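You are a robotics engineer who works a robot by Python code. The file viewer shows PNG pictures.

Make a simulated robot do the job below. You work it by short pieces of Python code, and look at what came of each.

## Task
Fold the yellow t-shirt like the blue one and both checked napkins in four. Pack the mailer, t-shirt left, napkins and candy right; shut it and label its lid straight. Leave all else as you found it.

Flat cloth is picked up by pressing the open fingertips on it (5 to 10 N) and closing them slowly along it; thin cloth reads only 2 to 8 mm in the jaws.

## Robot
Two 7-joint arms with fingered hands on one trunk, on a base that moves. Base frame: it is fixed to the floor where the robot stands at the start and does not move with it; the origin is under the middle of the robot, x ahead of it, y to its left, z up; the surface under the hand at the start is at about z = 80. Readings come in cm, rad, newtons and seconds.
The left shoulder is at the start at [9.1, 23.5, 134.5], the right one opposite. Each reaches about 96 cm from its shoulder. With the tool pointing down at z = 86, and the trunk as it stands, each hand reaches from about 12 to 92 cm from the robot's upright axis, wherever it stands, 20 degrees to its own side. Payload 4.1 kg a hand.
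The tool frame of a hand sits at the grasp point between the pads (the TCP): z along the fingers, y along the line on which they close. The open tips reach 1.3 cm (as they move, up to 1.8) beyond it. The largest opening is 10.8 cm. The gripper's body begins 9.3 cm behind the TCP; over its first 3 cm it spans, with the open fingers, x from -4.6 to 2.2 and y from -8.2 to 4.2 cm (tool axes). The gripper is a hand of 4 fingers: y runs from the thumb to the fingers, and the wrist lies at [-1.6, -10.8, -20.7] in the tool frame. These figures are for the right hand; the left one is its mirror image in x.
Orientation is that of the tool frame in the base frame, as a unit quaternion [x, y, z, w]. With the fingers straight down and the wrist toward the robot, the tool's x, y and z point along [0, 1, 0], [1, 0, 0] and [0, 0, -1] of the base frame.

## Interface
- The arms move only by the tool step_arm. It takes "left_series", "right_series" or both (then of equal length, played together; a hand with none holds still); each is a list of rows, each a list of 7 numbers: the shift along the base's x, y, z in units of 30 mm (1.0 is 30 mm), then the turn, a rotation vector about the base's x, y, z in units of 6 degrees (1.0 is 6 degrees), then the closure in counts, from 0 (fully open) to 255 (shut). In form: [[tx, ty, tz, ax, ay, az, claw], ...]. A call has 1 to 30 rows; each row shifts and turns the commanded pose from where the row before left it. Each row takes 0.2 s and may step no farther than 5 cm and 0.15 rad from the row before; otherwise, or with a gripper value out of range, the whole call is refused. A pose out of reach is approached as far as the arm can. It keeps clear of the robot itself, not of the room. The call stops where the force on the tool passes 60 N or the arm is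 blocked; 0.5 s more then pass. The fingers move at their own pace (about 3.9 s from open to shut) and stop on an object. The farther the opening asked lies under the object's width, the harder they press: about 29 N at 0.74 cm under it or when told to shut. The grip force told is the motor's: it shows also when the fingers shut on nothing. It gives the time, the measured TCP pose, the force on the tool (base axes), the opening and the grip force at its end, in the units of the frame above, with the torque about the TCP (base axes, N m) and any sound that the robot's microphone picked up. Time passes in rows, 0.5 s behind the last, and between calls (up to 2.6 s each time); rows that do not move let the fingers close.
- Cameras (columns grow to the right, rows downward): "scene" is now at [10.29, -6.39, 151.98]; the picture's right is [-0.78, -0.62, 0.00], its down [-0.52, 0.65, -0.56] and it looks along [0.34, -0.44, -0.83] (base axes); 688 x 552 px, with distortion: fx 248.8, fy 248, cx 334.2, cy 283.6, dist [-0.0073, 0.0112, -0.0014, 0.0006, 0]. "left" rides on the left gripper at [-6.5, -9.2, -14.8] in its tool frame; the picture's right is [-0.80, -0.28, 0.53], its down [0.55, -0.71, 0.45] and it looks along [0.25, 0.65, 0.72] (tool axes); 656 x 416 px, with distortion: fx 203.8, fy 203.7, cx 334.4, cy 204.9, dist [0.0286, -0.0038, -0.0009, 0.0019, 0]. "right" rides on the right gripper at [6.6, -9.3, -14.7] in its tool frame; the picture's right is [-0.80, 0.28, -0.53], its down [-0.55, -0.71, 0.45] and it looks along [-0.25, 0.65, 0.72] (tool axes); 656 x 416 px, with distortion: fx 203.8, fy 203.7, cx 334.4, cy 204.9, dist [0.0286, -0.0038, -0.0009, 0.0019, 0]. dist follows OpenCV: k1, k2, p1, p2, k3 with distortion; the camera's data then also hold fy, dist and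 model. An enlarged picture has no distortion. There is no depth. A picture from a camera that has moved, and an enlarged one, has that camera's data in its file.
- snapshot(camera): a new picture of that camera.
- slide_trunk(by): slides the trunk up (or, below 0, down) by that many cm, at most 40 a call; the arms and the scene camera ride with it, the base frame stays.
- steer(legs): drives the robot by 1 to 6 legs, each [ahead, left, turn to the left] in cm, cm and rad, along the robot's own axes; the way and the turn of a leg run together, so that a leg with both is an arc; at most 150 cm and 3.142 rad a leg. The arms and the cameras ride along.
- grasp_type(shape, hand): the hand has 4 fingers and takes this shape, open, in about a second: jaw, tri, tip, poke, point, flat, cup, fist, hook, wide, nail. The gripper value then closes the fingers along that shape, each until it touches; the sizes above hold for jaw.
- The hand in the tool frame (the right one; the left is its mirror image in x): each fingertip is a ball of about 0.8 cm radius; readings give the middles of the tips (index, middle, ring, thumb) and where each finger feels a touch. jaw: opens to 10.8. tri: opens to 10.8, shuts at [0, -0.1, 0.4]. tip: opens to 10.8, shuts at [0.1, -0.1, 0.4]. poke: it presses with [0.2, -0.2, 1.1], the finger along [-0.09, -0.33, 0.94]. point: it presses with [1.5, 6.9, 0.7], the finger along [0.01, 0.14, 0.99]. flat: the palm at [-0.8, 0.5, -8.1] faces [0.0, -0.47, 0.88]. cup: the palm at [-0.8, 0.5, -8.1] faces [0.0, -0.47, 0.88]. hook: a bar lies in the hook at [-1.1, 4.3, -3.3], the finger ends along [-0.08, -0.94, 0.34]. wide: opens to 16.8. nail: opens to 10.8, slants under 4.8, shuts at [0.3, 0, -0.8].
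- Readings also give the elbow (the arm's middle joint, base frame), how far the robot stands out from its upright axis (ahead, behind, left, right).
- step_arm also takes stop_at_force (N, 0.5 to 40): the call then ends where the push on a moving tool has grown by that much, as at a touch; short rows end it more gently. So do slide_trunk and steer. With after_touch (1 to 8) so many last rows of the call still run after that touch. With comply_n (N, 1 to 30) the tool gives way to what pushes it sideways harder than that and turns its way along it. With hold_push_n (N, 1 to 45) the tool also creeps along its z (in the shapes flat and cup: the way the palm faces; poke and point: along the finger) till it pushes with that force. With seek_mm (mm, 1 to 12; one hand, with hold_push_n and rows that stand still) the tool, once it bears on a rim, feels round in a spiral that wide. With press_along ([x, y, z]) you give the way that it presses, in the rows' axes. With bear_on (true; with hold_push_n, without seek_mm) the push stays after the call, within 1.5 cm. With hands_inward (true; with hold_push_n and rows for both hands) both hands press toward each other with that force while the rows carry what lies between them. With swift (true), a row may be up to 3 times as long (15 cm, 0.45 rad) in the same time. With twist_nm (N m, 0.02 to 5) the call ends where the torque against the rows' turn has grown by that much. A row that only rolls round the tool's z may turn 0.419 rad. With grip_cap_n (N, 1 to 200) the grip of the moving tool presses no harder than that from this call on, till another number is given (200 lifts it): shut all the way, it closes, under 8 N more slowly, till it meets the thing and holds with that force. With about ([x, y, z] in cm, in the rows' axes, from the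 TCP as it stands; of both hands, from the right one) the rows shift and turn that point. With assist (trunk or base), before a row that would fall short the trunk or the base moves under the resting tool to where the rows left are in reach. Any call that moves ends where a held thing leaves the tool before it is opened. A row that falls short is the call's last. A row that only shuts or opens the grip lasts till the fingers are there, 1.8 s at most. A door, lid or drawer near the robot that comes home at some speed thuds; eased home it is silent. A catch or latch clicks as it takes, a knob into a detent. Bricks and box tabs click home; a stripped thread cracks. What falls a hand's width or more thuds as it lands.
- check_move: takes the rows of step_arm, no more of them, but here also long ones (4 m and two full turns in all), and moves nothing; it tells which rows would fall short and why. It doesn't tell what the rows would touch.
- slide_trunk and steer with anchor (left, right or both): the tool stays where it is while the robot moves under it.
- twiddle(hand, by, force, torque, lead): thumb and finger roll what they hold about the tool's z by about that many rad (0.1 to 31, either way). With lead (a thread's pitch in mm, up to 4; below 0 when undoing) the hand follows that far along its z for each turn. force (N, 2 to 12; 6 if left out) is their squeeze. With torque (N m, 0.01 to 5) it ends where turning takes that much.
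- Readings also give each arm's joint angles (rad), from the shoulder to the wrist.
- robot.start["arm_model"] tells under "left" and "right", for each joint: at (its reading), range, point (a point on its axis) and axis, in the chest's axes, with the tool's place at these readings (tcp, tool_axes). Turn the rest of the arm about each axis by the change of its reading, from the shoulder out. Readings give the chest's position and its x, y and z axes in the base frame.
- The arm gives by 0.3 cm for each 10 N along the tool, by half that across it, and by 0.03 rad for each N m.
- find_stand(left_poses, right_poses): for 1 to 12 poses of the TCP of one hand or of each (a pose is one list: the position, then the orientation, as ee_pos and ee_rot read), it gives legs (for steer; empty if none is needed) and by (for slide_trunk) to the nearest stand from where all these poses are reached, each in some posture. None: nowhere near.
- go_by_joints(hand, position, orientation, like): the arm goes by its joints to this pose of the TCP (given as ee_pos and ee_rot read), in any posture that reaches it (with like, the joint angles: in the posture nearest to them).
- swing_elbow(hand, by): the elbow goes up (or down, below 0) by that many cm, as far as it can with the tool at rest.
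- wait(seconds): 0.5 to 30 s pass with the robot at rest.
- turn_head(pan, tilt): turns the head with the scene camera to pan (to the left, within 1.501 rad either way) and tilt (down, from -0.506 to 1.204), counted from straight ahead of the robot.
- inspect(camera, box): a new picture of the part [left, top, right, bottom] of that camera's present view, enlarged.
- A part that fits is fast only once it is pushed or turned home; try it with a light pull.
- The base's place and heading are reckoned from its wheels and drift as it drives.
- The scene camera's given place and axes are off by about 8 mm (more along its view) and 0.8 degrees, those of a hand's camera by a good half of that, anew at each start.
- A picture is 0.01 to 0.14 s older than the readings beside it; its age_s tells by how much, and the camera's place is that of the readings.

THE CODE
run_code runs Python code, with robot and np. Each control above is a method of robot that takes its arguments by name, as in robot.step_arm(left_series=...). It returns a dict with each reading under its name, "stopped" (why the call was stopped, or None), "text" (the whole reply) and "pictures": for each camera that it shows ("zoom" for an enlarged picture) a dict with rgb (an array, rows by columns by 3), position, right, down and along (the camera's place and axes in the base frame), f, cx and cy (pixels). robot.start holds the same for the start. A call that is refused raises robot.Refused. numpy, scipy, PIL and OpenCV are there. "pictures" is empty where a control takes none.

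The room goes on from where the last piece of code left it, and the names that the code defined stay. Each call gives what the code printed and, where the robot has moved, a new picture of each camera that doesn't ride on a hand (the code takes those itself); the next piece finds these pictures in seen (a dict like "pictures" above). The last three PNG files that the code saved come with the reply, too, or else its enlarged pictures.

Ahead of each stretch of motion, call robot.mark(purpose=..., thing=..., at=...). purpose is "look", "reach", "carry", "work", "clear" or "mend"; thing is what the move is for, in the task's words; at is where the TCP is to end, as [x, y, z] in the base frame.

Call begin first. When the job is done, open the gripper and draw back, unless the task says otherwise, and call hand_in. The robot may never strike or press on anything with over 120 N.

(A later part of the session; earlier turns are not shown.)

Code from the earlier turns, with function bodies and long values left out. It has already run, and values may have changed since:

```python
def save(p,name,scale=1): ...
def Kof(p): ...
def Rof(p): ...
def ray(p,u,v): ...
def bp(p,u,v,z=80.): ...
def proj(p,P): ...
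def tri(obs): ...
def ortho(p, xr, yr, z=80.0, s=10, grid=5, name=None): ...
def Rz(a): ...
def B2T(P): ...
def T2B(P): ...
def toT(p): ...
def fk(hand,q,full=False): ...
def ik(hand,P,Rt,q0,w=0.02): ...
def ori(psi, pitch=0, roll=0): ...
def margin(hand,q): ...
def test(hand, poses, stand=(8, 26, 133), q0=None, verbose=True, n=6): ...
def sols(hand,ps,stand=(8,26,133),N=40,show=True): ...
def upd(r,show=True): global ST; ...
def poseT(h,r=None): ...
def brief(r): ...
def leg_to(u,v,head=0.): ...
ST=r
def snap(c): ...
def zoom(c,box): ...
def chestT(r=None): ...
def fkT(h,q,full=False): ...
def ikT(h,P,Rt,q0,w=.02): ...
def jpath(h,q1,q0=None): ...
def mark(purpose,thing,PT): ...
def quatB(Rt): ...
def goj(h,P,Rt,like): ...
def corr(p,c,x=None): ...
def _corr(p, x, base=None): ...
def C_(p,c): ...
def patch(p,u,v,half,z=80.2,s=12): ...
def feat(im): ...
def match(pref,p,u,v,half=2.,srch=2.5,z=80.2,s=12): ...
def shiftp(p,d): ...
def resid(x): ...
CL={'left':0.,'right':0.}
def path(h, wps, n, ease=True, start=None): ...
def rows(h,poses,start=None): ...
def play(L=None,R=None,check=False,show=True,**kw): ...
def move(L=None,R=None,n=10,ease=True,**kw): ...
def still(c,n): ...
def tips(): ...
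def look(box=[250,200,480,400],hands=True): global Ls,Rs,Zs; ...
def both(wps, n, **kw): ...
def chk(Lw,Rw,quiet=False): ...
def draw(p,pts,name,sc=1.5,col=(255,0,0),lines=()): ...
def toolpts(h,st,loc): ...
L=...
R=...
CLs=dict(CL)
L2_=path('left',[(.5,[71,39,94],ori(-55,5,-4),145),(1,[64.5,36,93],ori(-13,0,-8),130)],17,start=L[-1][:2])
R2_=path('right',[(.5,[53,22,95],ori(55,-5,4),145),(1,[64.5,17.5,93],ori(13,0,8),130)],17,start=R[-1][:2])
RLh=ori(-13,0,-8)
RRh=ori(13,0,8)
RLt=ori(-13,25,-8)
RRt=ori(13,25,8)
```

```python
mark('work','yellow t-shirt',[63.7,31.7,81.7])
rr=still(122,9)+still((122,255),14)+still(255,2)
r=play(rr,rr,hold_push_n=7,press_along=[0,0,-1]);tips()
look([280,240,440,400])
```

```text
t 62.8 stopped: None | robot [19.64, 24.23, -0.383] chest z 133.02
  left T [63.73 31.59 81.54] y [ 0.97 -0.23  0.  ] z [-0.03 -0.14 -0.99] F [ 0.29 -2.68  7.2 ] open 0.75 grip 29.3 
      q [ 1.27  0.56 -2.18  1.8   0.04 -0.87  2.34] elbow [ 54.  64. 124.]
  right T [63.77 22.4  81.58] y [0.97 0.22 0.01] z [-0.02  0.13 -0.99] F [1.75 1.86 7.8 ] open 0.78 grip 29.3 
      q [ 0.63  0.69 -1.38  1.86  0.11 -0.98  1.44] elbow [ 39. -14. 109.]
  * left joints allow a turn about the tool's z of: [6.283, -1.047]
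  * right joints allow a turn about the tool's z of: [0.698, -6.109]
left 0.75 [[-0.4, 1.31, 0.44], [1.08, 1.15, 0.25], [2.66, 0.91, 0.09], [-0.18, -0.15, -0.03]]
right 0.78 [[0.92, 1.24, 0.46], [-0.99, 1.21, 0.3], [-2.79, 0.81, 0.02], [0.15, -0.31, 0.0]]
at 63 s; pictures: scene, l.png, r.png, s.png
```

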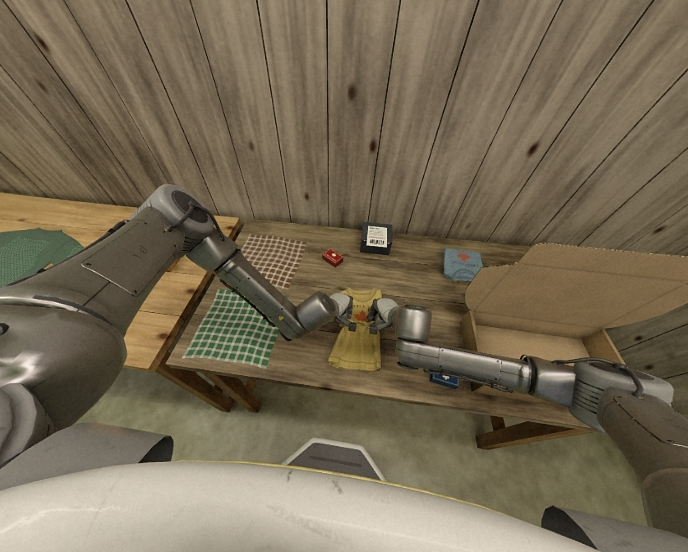

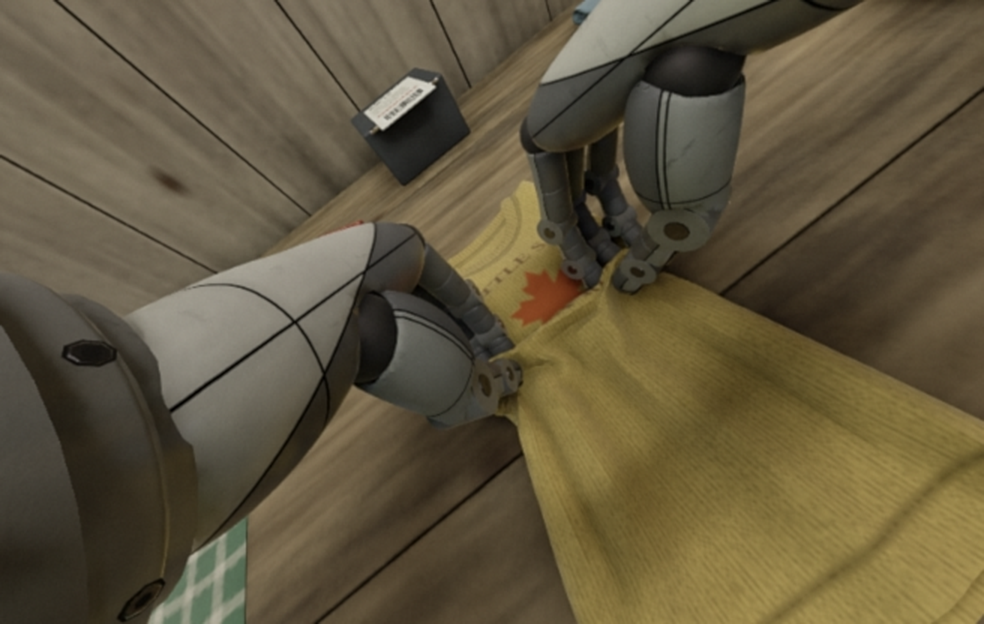

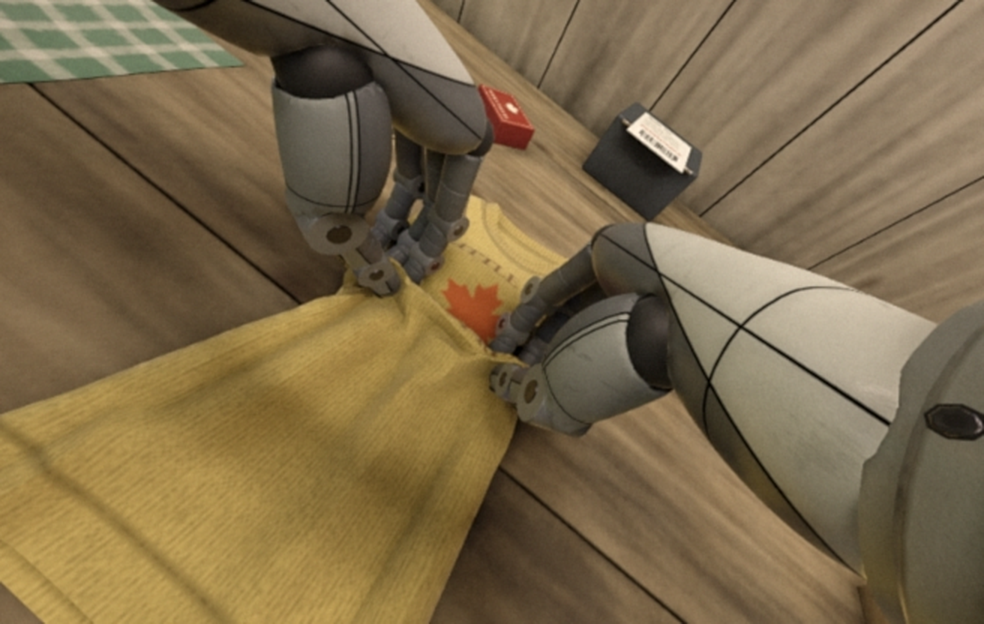

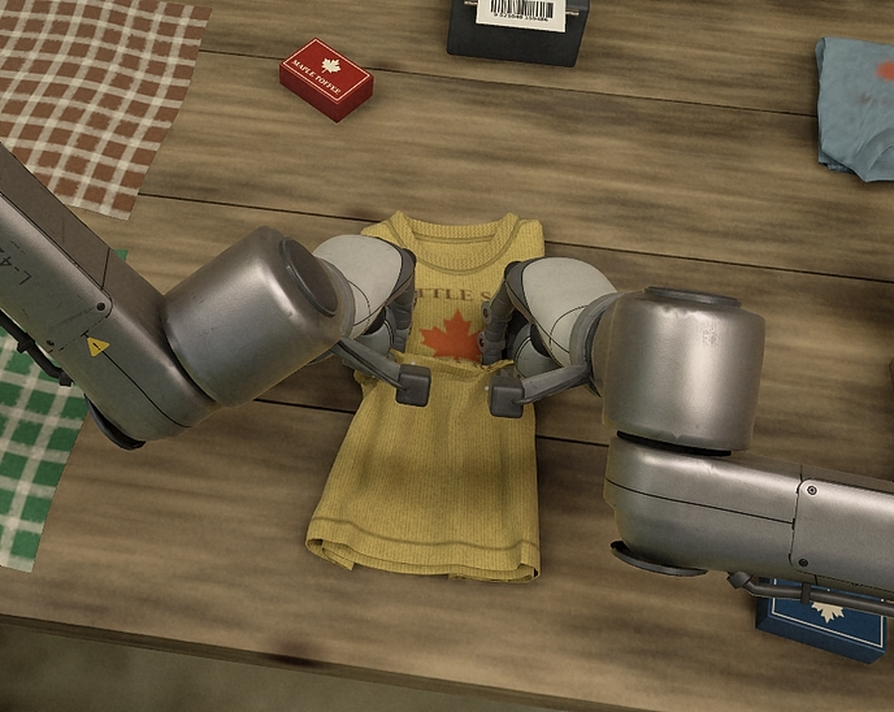

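```python
mark('work','yellow t-shirt',[70,31.8,98])
RLh2=ori(-10,0,-8);RRh2=ori(10,0,8)
move(L=[(.35,[64.5,31.7,87],RLh,255),(1,[70,31.9,98],RLh2,255)],R=[(.35,[64.5,22.4,87],RRh,255),(1,[70,22.2,98],RRh2,255)],n=16)
look([280,220,440,380])
```

```text
t 66.9 stopped: None | robot [19.64, 24.23, -0.383] chest z 133.37
  left T [70.04 31.94 97.77] y [ 0.98 -0.18 -0.  ] z [-0.02 -0.14 -0.99] F [-1.68 -3.12 -0.3 ] open 0.78 grip 29.6 
      q [ 1.63  0.7  -2.16  2.    0.37 -0.81  2.26] elbow [ 55.  64. 140.]
  right T [69.96 22.21 97.71] y [ 0.99  0.17 -0.01] z [-0.04  0.14 -0.99] F [ 0.44  3.28 -1.1 ] open 0.34 grip 28.6 
      q [ 0.89  0.79 -1.25  2.05  0.48 -1.21  1.4 ] elbow [ 46. -15. 118.]
  * left joints allow a turn about the tool's z of: [6.283, -1.047]
  * right joints allow a turn about the tool's z of: [0.698, -0.873]
at 67 s; pictures: scene, l.png, r.png, s.png
```

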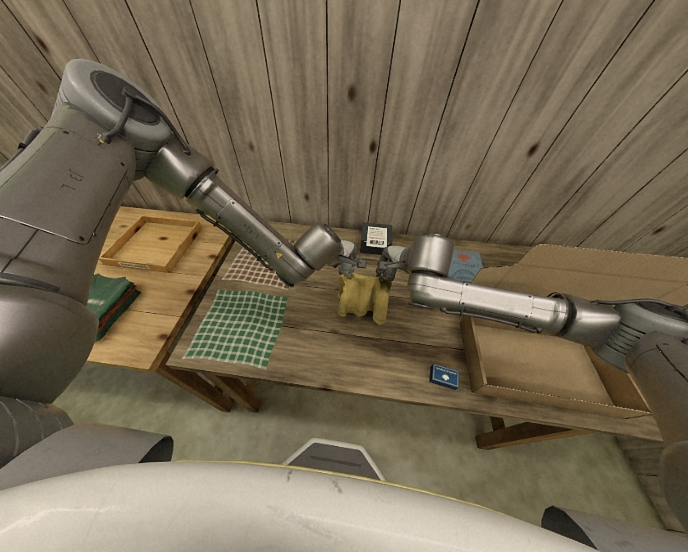

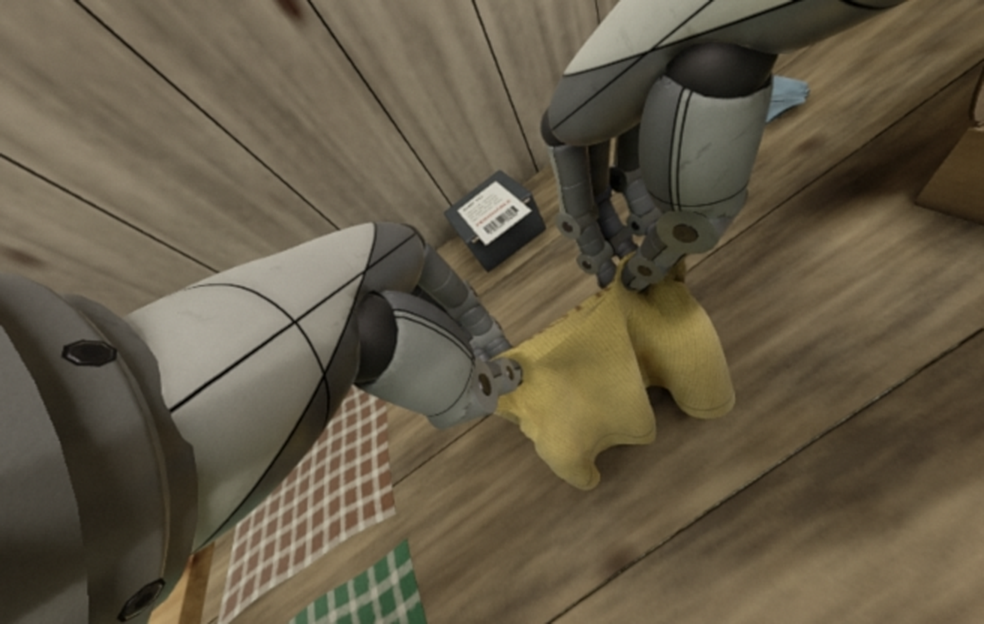

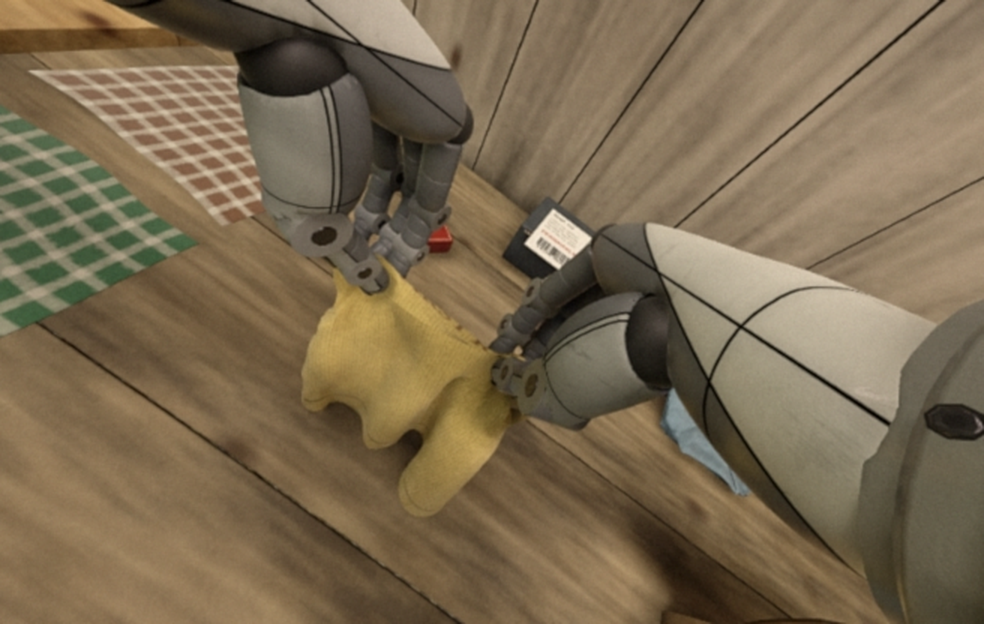

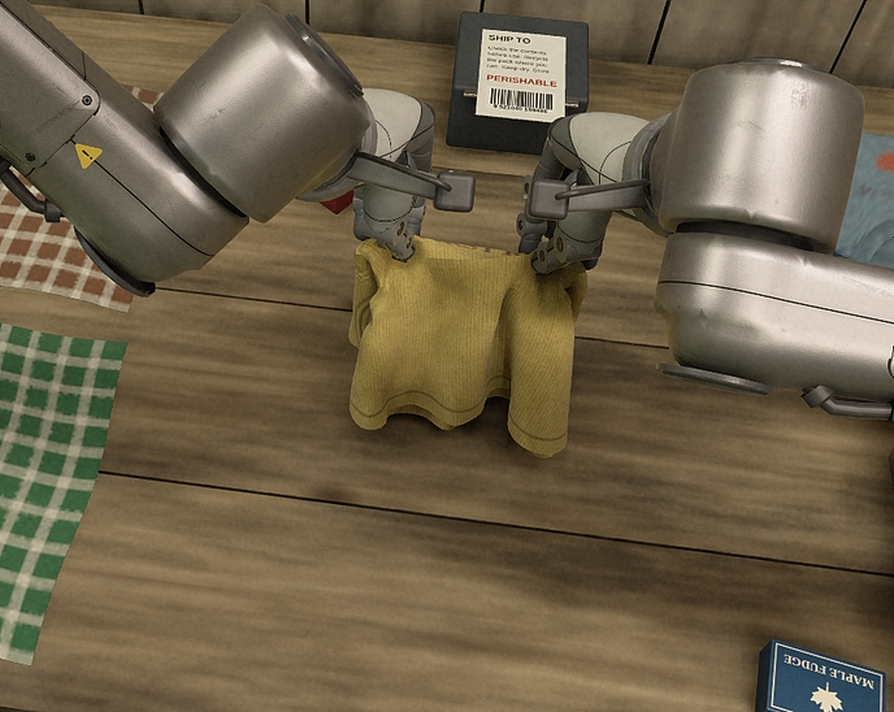

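```python
print(tri([(C_(Zs,'scene'),545/1.3,457/1.3),(C_(Ls,'left'),705/1.5,418/1.5),(C_(Rs,'right'),425/1.5,516/1.5)]))
wp=[(.22,66,95.0,2),(.5,60,90.3,10),(.8,54,85.6,20),(1,50.5,83.9,25)]
Lw=[(t,[u,31.75,z],ori(-10,p,-8),255) for t,u,z,p in wp];Rw=[(t,[u,22.35,z],ori(10,p,8),255) for t,u,z,p in wp]
move(L=Lw,R=Rw,n=22,check=True)
mark('work','yellow t-shirt',[50.5,31.75,83.9])
move(L=Lw,R=Rw,n=22)
look([280,260,440,420])
```

```text
(array([64.28, 20.53, 82.21]), array([0.7 , 1.56, 0.98]))
every row is in reach
left fingertips at the last pose, as now bent (base frame): [[59.6, 10.4, 84.1], [60.0, 11.7, 83.9], [60.7, 13.2, 83.9], [58.3, 11.3, 83.8]]
right fingertips at the last pose, as now bent (base frame): [[56.6, 3.2, 84.0], [56.0, 1.4, 83.7], [55.2, -0.3, 83.7], [55.2, 2.8, 83.8]]
t 73.9 stopped: None | robot [19.64, 24.23, -0.383] chest z 132.97
  left T [50.41 31.81 83.82] y [ 0.89 -0.16  0.42] z [ 0.39 -0.2  -0.9 ] F [ 0.59 -1.81 -1.9 ] open 0.78 grip 28.6 
      q [ 0.87  0.54 -2.16  2.   -0.57 -1.59  2.29] elbow [ 46.  67. 111.]
  right T [50.46 22.34 83.77] y [0.89 0.15 0.43] z [ 0.39  0.21 -0.9 ] F [1.   1.57 1.3 ] open 0.26 grip 28.7 
      q [ 0.25  0.73 -1.47  2.   -0.85 -1.1   1.79] elbow [ 26. -17. 104.]
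  * left joints allow a turn about the tool's z of: [2.793, -1.047]
  * right joints allow a turn about the tool's z of: [0.873, -4.189]
at 74 s; pictures: scene, l.png, r.png, s.png
```

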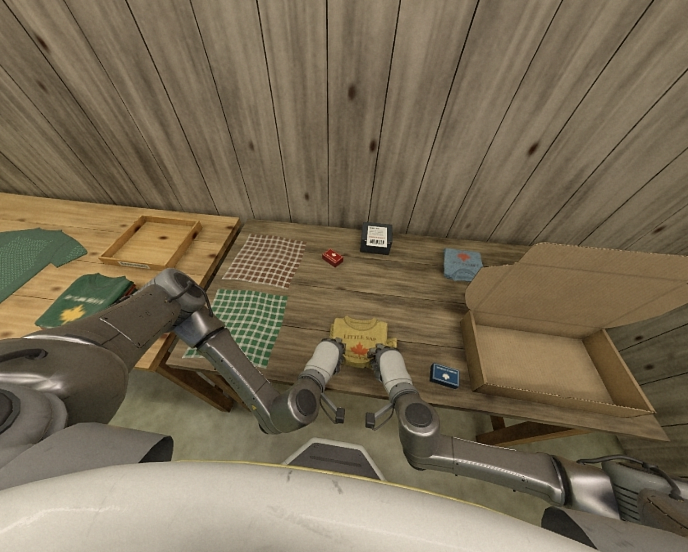

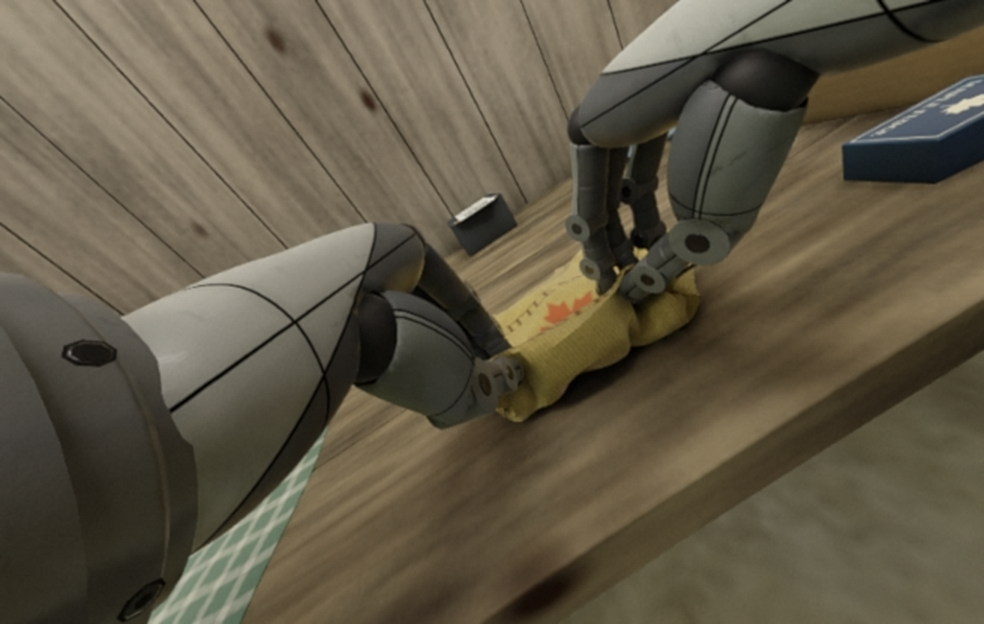

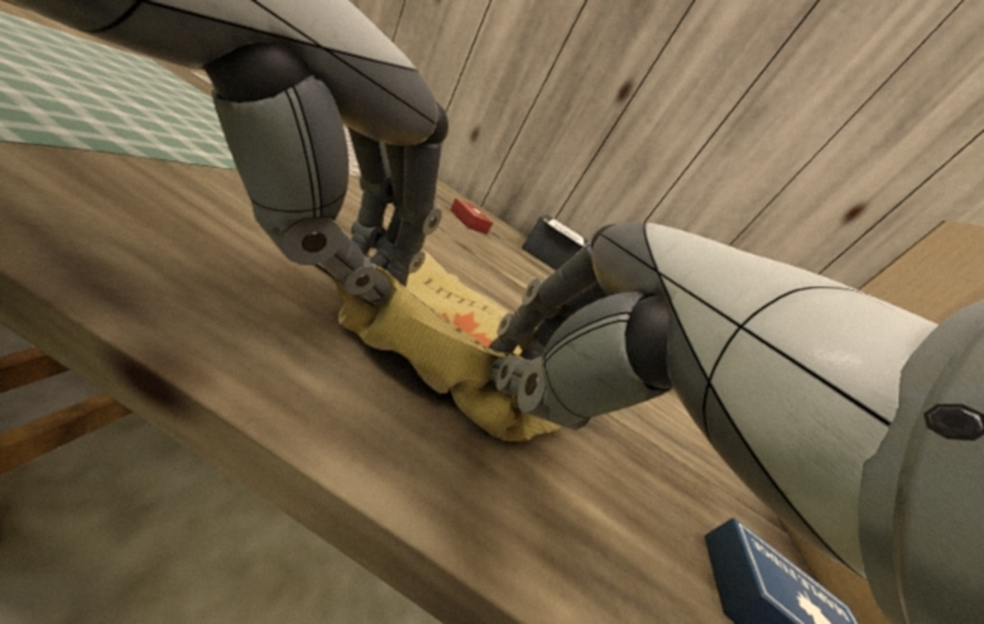

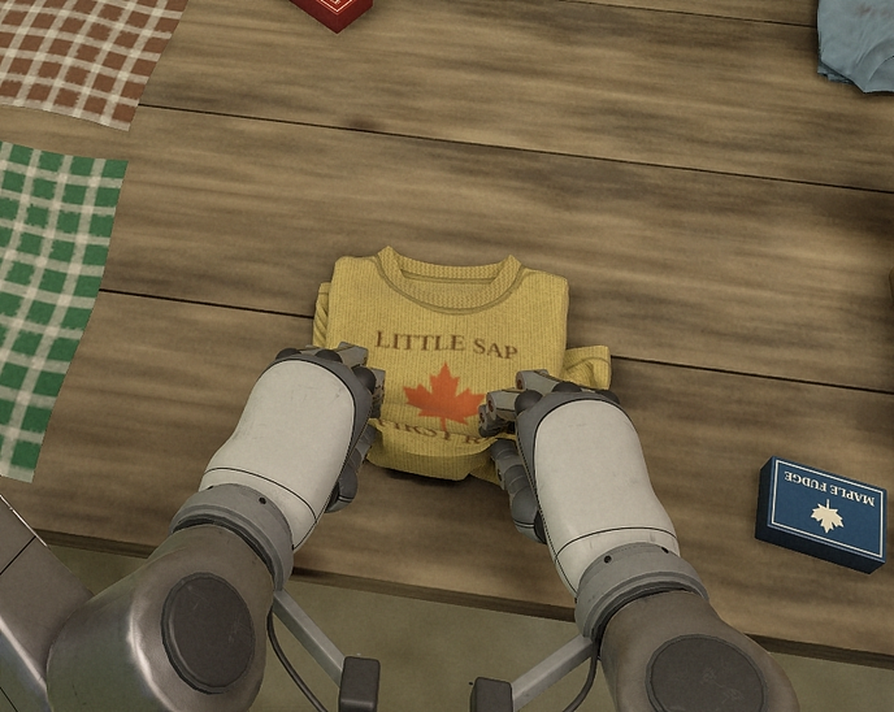

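```python
print(ST['t'],CL)
ortho(C_(Zs,'scene'),(42,74),(10,42),z=81.3,s=22,grid=2,name='o1.png')
save(zoom('left',[320,150,490,295]),'l.png',1.4);save(zoom('right',[210,160,400,310]),'r.png',1.4)
```

```text
73.9 {'left': 255, 'right': 255}
at 75 s; pictures: o1.png, l.png, r.png
```

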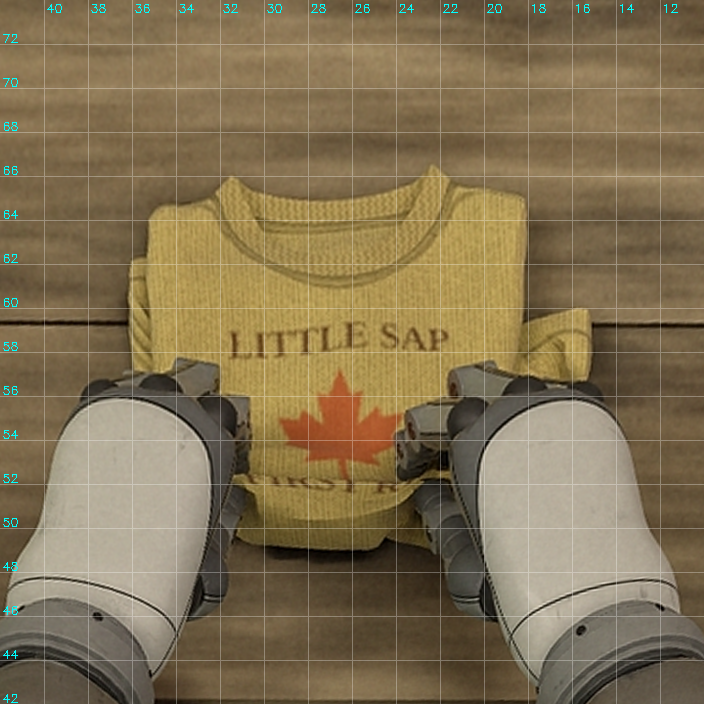

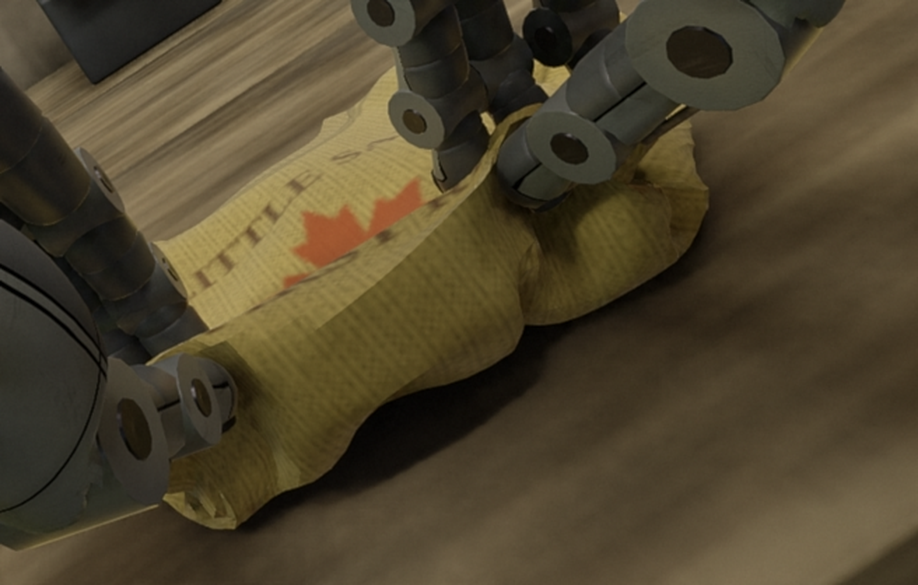

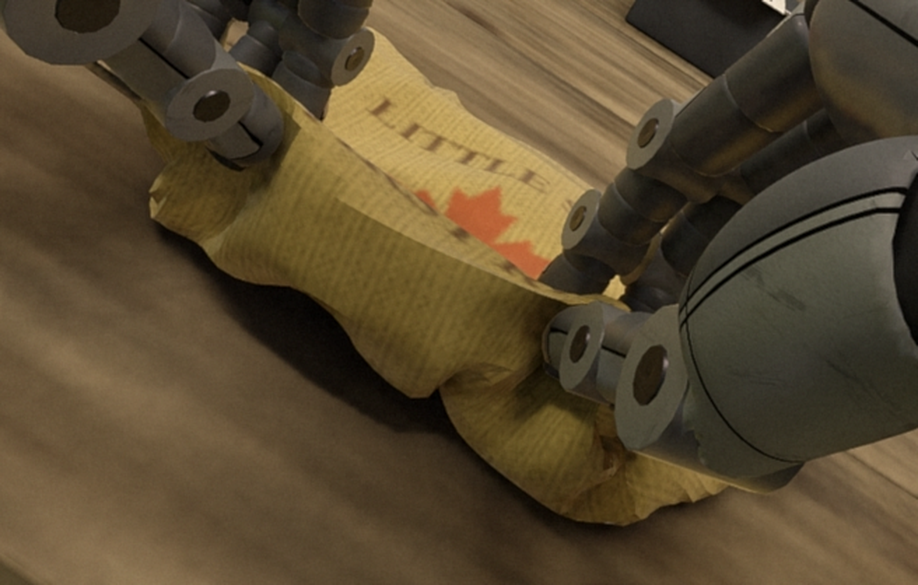

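```python
wp=[(.22,48.5,90,12),(.42,47,98.3,0),(.55,51,96.5,-3),(.72,57.5,91,-10),(.88,63,86.3,-17),(1,66.5,84.2,-20)]
Lw=[(t,[u,31.7,z],ori(-11,p,-8),255) for t,u,z,p in wp];Rw=[(t,[u,22.4,z],ori(11,p,8),255) for t,u,z,p in wp]
move(L=Lw,R=Rw,n=30,check=True)
```

```text
every row is in reach
left fingertips at the last pose, as now bent (base frame): [[74.3, 4.6, 83.5], [74.8, 5.9, 83.5], [75.5, 7.4, 83.7], [73.3, 5.3, 84.4]]
right fingertips at the last pose, as now bent (base frame): [[71.4, -2.5, 83.4], [70.7, -4.2, 83.3], [69.9, -6.0, 83.7], [70.2, -2.9, 84.2]]
at 75 s; pictures: scene
```

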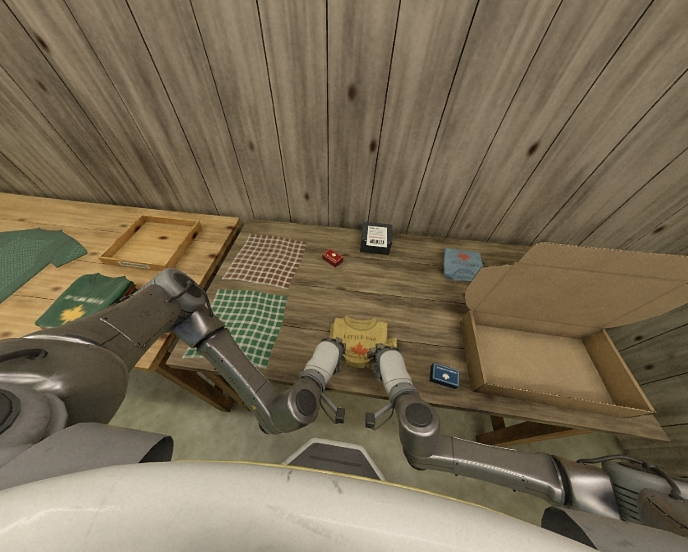

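```python
SPH=np.array([[7.1,-10.2,-15.8,2.0],[-1.6,-10.8,-20.7,5.3],[-1.3,-7,-15.5,3.6],[-1,-2.5,-10.5,3.7],[1.1,3.0,-6,1.3],[1.,2.5,-2.5,1.1],[.9,1,.4,.85],[-3.3,3,-6,1.4],[-2.8,1,0,.85],[0,-3.8,-5.5,2.0],[0,-1,.3,.85]])
def sph(h,P,Rm):
    loc=SPH[:,:3]*(np.array([-1,1,1]) if h=='left' else 1);return P+loc@Rm.T
def clear(L,R):
    out=[]
    for a,b in zip(L,R):
        A=sph('left',a[0],a[1]);B=sph('right',b[0],b[1])
        out.append((np.linalg.norm(A[:,None]-B[None],axis=2)-SPH[:,3][:,None]-SPH[:,3][None]).min())
    return np.round(out,1)
wp=[(.22,48.5,90,12,8),(.42,47,98.3,0,9),(.55,51,96.5,-3,10),(.72,57.5,91,-10,11),(.88,63,86.3,-17,13),(1,66.5,84.2,-20,14)]
Lw=[(t,[u,31.7,z],ori(-11,p,-ro),255) for t,u,z,p,ro in wp];Rw=[(t,[u,22.4,z],ori(11,p,ro),255) for t,u,z,p,ro in wp]
L=path('left',Lw,30);R=path('right',Rw,30);print(clear(L,R))
t=play(L,R,check=True)['text']
if t.startswith('every') and clear(L,R).min()>.5:
    mark('mend','yellow t-shirt',[66.5,31.7,84.2])
    play(L,R);look([280,260,440,420])
```

```text
[1.4 1.4 1.3 1.3 1.2 1.1 1.  1.  0.8 0.7 0.6 0.4 0.3 0.3 0.4 0.5 0.5 0.4 0.3 0.3 0.3 0.4 0.4 0.5 0.5 0.6 0.6 0.6 0.7 0.7]
right hand would fall short: row 13 (row 13: the arm would meet the robot's body; short by 0.4 cm and 0.017 rad; another posture of the arm reaches the last pose; with assist the robot looks for a place from which the rows are in reach)
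left fingertips at the last pose, as now bent (base frame): [[74.3, 4.6, 83.5], [74.7, 5.9, 83.4], [75.4, 7.4, 83.4], [73.3, 5.3, 84.4]]
right fingertips at the last pose, as now bent (base frame): [[71.5, -2.4, 83.5], [70.7, -4.2, 83.2], [69.8, -5.9, 83.4], [70.2, -2.9, 84.3]]
at 75 s; pictures: scene
```

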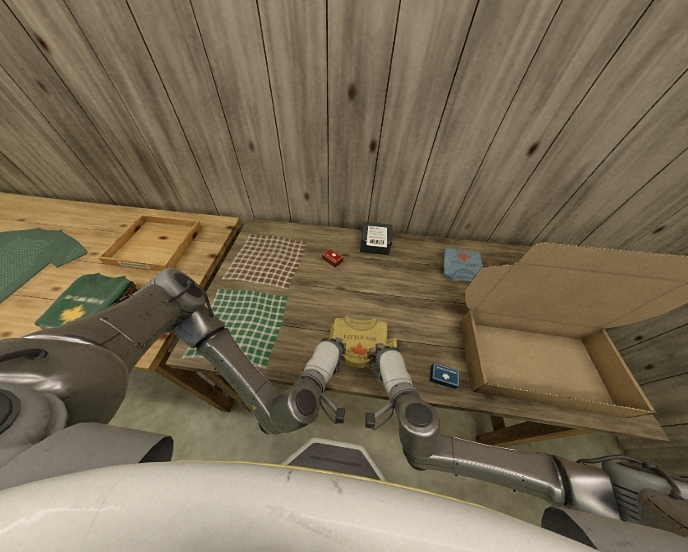

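```python
wp=[(.22,49.5,90,12,10),(.42,49.5,98.3,0,11),(.55,53,96.5,-3,12),(.72,59,91,-10,13),(.88,64.3,86.3,-17,15),(1,67.5,84.2,-20,16)]
Lw=[(t,[u,31.7,z],ori(-11,p,-ro),255) for t,u,z,p,ro in wp];Rw=[(t,[u,22.4,z],ori(11,p,ro),255) for t,u,z,p,ro in wp]
L=path('left',Lw,30);R=path('right',Rw,30);print(clear(L,R))
t=play(L,R,check=True)['text']
if t.startswith('every') and clear(L,R).min()>.5:
    mark('mend','yellow t-shirt',[67.5,31.7,84.2])
    play(L,R);look([280,260,440,420])
```

```text
[1.5 1.6 1.6 1.7 1.8 1.9 2.  2.1 2.  1.9 1.7 1.6 1.4 1.5 1.6 1.7 1.6 1.5 1.5 1.4 1.4 1.5 1.6 1.6 1.7 1.7 1.8 1.8 1.8 1.9]
every row is in reach
left fingertips at the last pose, as now bent (base frame): [[75.2, 4.2, 83.5], [75.6, 5.5, 83.4], [76.3, 7.0, 83.3], [74.2, 5.0, 84.4]]
right fingertips at the last pose, as now bent (base frame): [[72.4, -2.8, 83.5], [71.6, -4.5, 83.1], [70.7, -6.3, 83.3], [71.2, -3.3, 84.3]]
t 81.3 stopped: None | robot [19.64, 24.23, -0.383] chest z 133.0
  left T [67.55 31.69 84.21] y [ 0.92 -0.17 -0.34] z [-0.37 -0.21 -0.9 ] F [-2.61 -1.01  3.3 ] open 0.73 grip 29.3 
      q [ 1.47  0.55 -2.24  1.69  0.64 -0.4   2.15] elbow [ 56.  61. 132.]
  right T [67.51 22.42 84.24] y [ 0.92  0.18 -0.34] z [-0.37  0.2  -0.91] F [ 0.19  2.   -0.1 ] open 0.26 grip 29.3 
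      q [ 0.42  0.24 -0.56  1.67  0.48 -1.48  0.65] elbow [ 35.  -1. 100.]
  * left joints allow a turn about the tool's z of: [1.92, -1.047]
  * right joints allow a turn about the tool's z of: [0.524, -1.92]
at 81 s; pictures: scene, l.png, r.png, s.png
```

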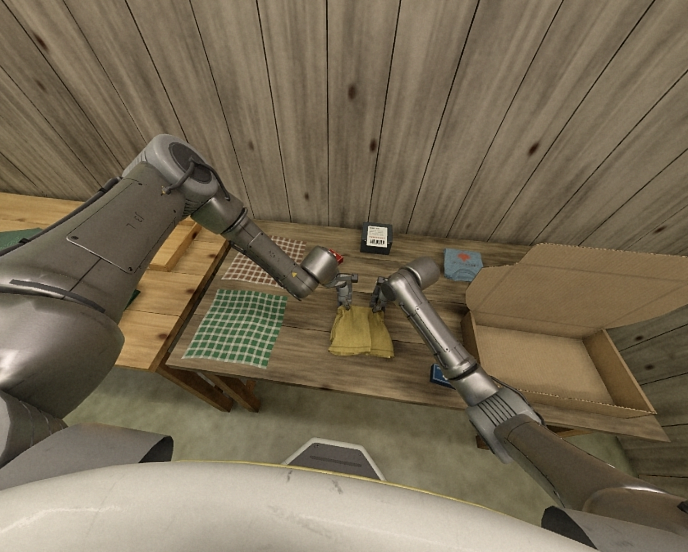

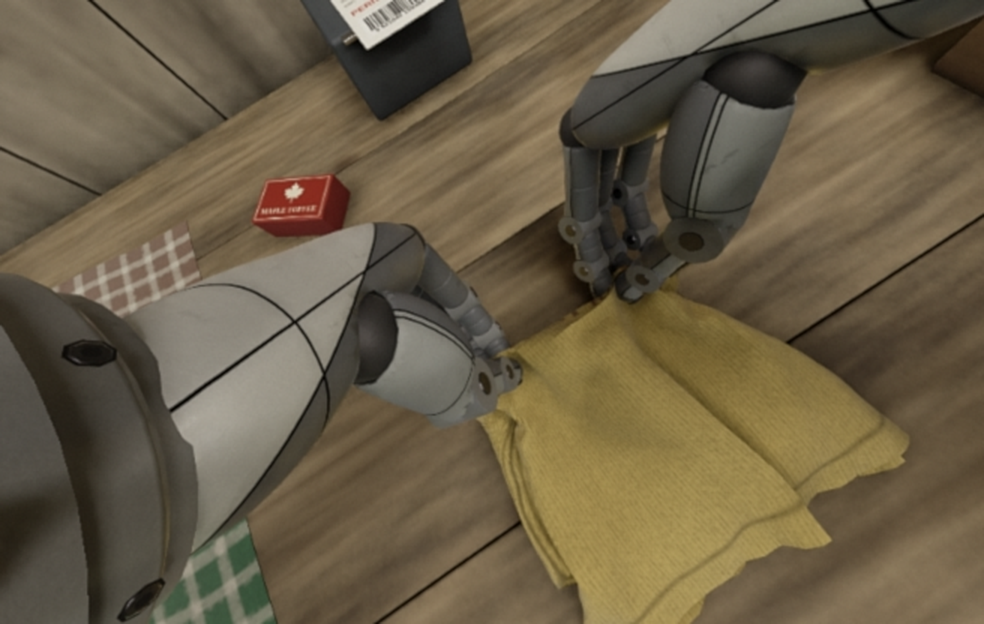

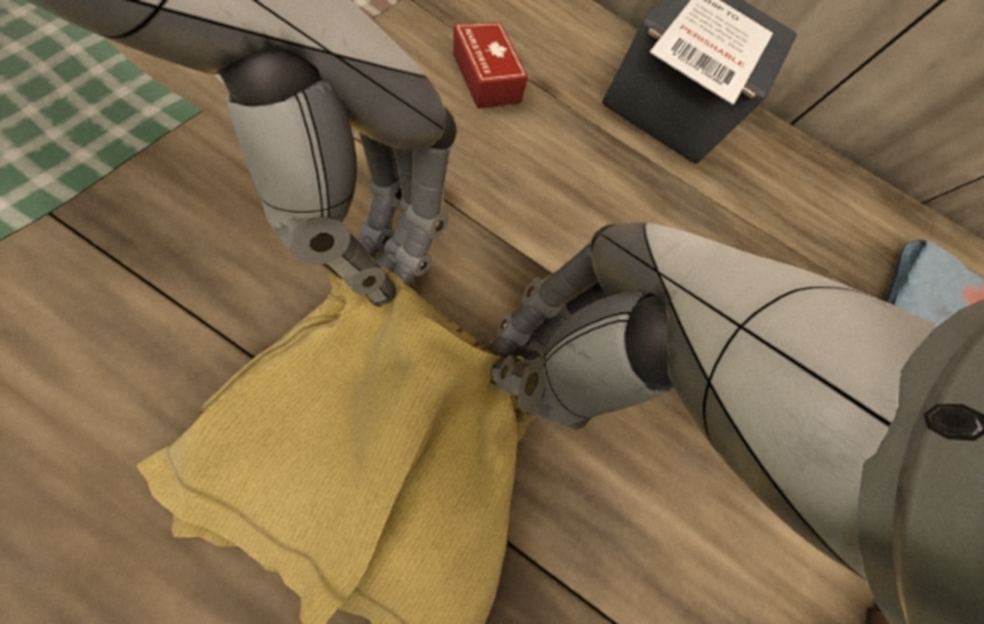

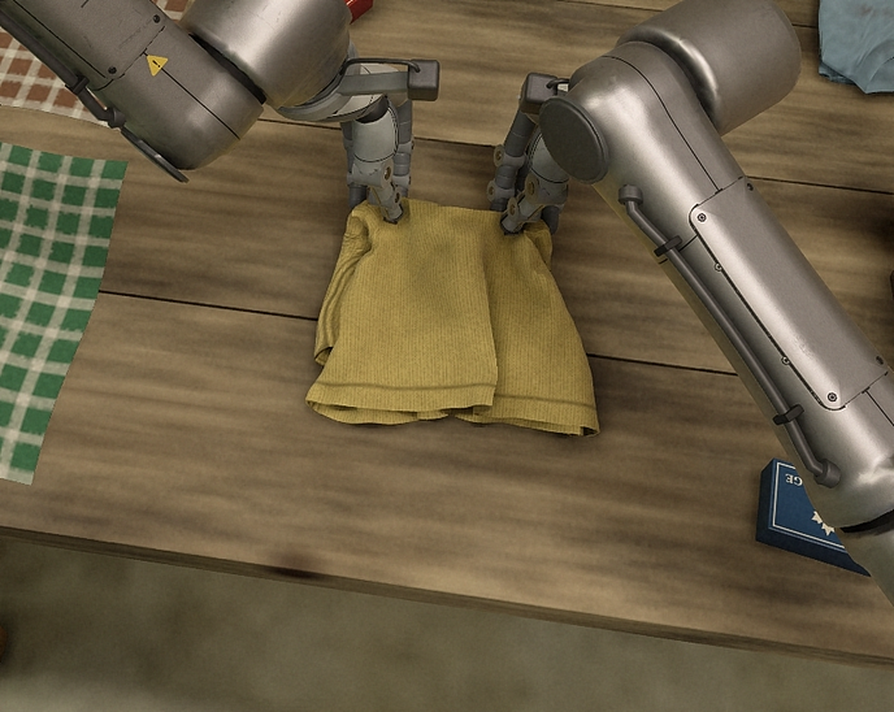

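```python
ortho(C_(Zs,'scene'),(44,76),(10,42),z=81.0,s=22,grid=2,name='o1.png')
save(zoom('scene',[322,325,402,372]),'s.png',1.3)
save(zoom('left',[300,250,420,416]),'l.png',1.3)
```

```text
at 81 s; pictures: o1.png, s.png, l.png
```

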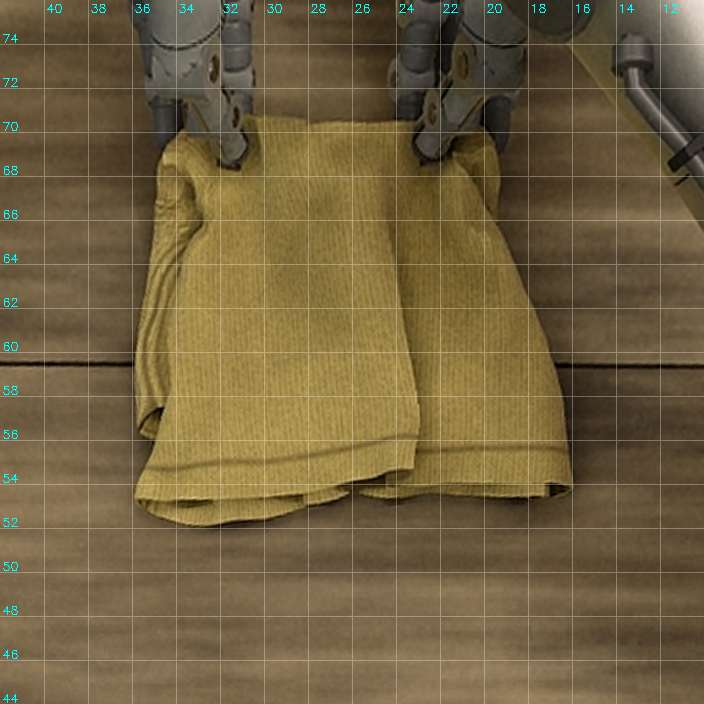

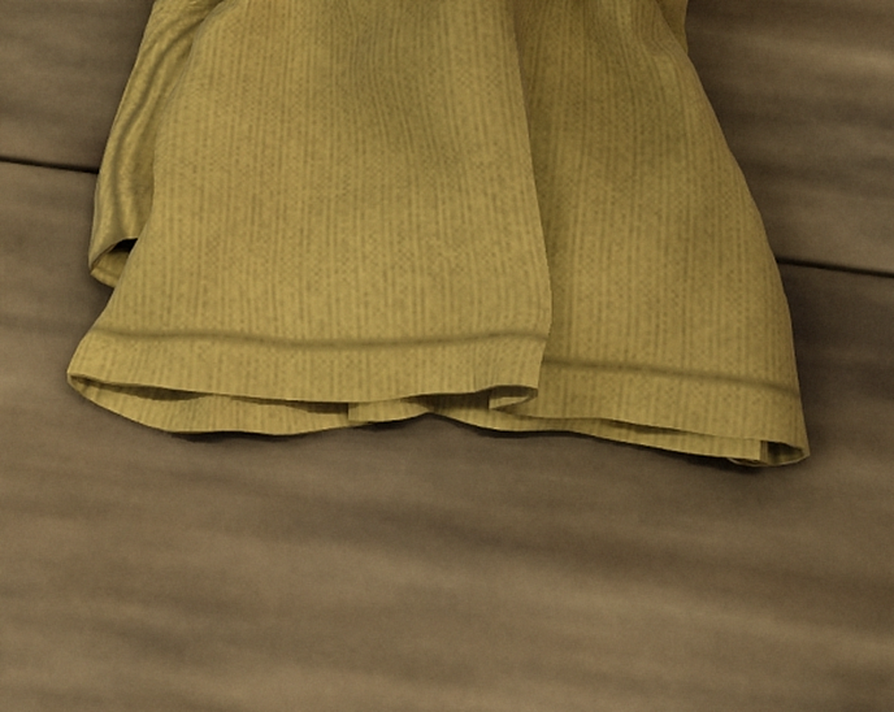

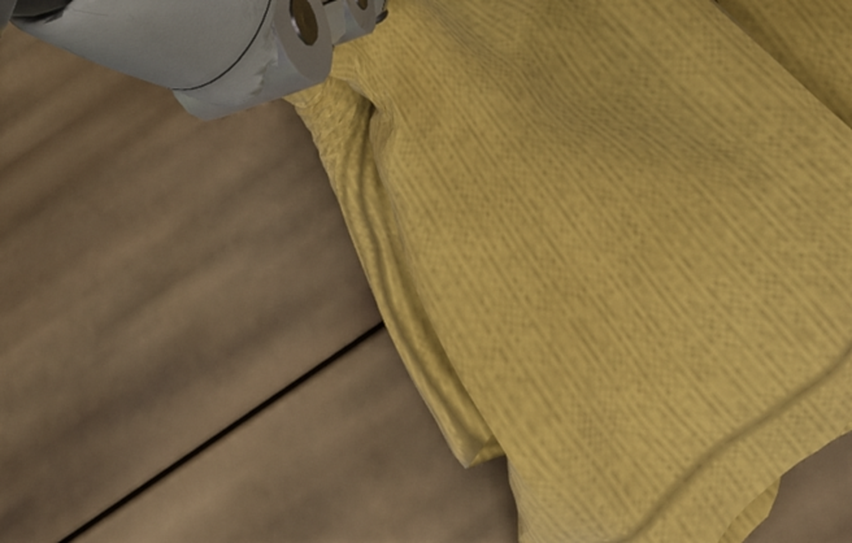

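```python
Lw=[(.25,[68,31.7,84.8],None,195),(.42,[67,32.3,88.5],ori(-11,-14,-12),175),(.75,[57,34,88],ori(-11,-2,-3),175),(1,[54.8,34.2,82.8],ori(-11),175)]
Rw=[(.25,[68,22.4,84.8],None,195),(.42,[67,21.5,88.5],ori(11,-14,12),175),(.75,[57,18,88],ori(11,-2,3),175),(1,[55.4,17.8,82.8],ori(11),175)]
L=path('left',Lw,22);R=path('right',Rw,22);print(clear(L,R))
t=play(L,R,check=True)['text']
if t.startswith('every') and clear(L,R).min()>.5:
    mark('mend','yellow t-shirt',[54.8,34.2,82.8])
    play(L,R);look([280,260,440,420])
```

```text
[1.8 1.8 1.8 1.8 1.8 1.8 1.7 1.6 1.7 1.8 2.1 2.6 3.1 3.5 3.5 3.3 3.1 3.  2.8 2.7 2.5 2.4]
every row is in reach
left fingertips at the last pose, as now bent (base frame): [[64.5, 11.2, 82.5], [64.9, 12.4, 82.6], [65.6, 13.9, 82.9], [63.3, 11.9, 82.9]]
right fingertips at the last pose, as now bent (base frame): [[59.6, -2.9, 82.3], [58.9, -4.7, 82.3], [58.0, -6.4, 82.7], [58.1, -3.2, 82.8]]
t 86.7 stopped: None | robot [19.64, 24.23, -0.383] chest z 132.95
  left T [54.81 34.25 82.86] y [ 0.98 -0.19 -0.01] z [-0.01  0.   -1.  ] F [-1.14 -0.66  0.4 ] open 3.28 grip 0.0 
      q [ 1.22  0.56 -2.2   2.09  0.08 -1.28  2.28] elbow [ 54.  64. 123.]
  right T [55.36 17.75 82.78] y [ 0.98  0.19 -0.  ] z [-0.  0. -1.] F [ 0.59 -0.41  1.2 ] open 3.33 grip 0.0 
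      q [ 0.01  0.38 -0.78  2.08 -0.12 -1.29  0.7 ] elbow [19. -6. 97.]
  * left joints allow a turn about the tool's z of: [6.283, -1.222]
  * right joints allow a turn about the tool's z of: [0.524, -5.411]
at 87 s; pictures: scene, l.png, r.png, s.png
```

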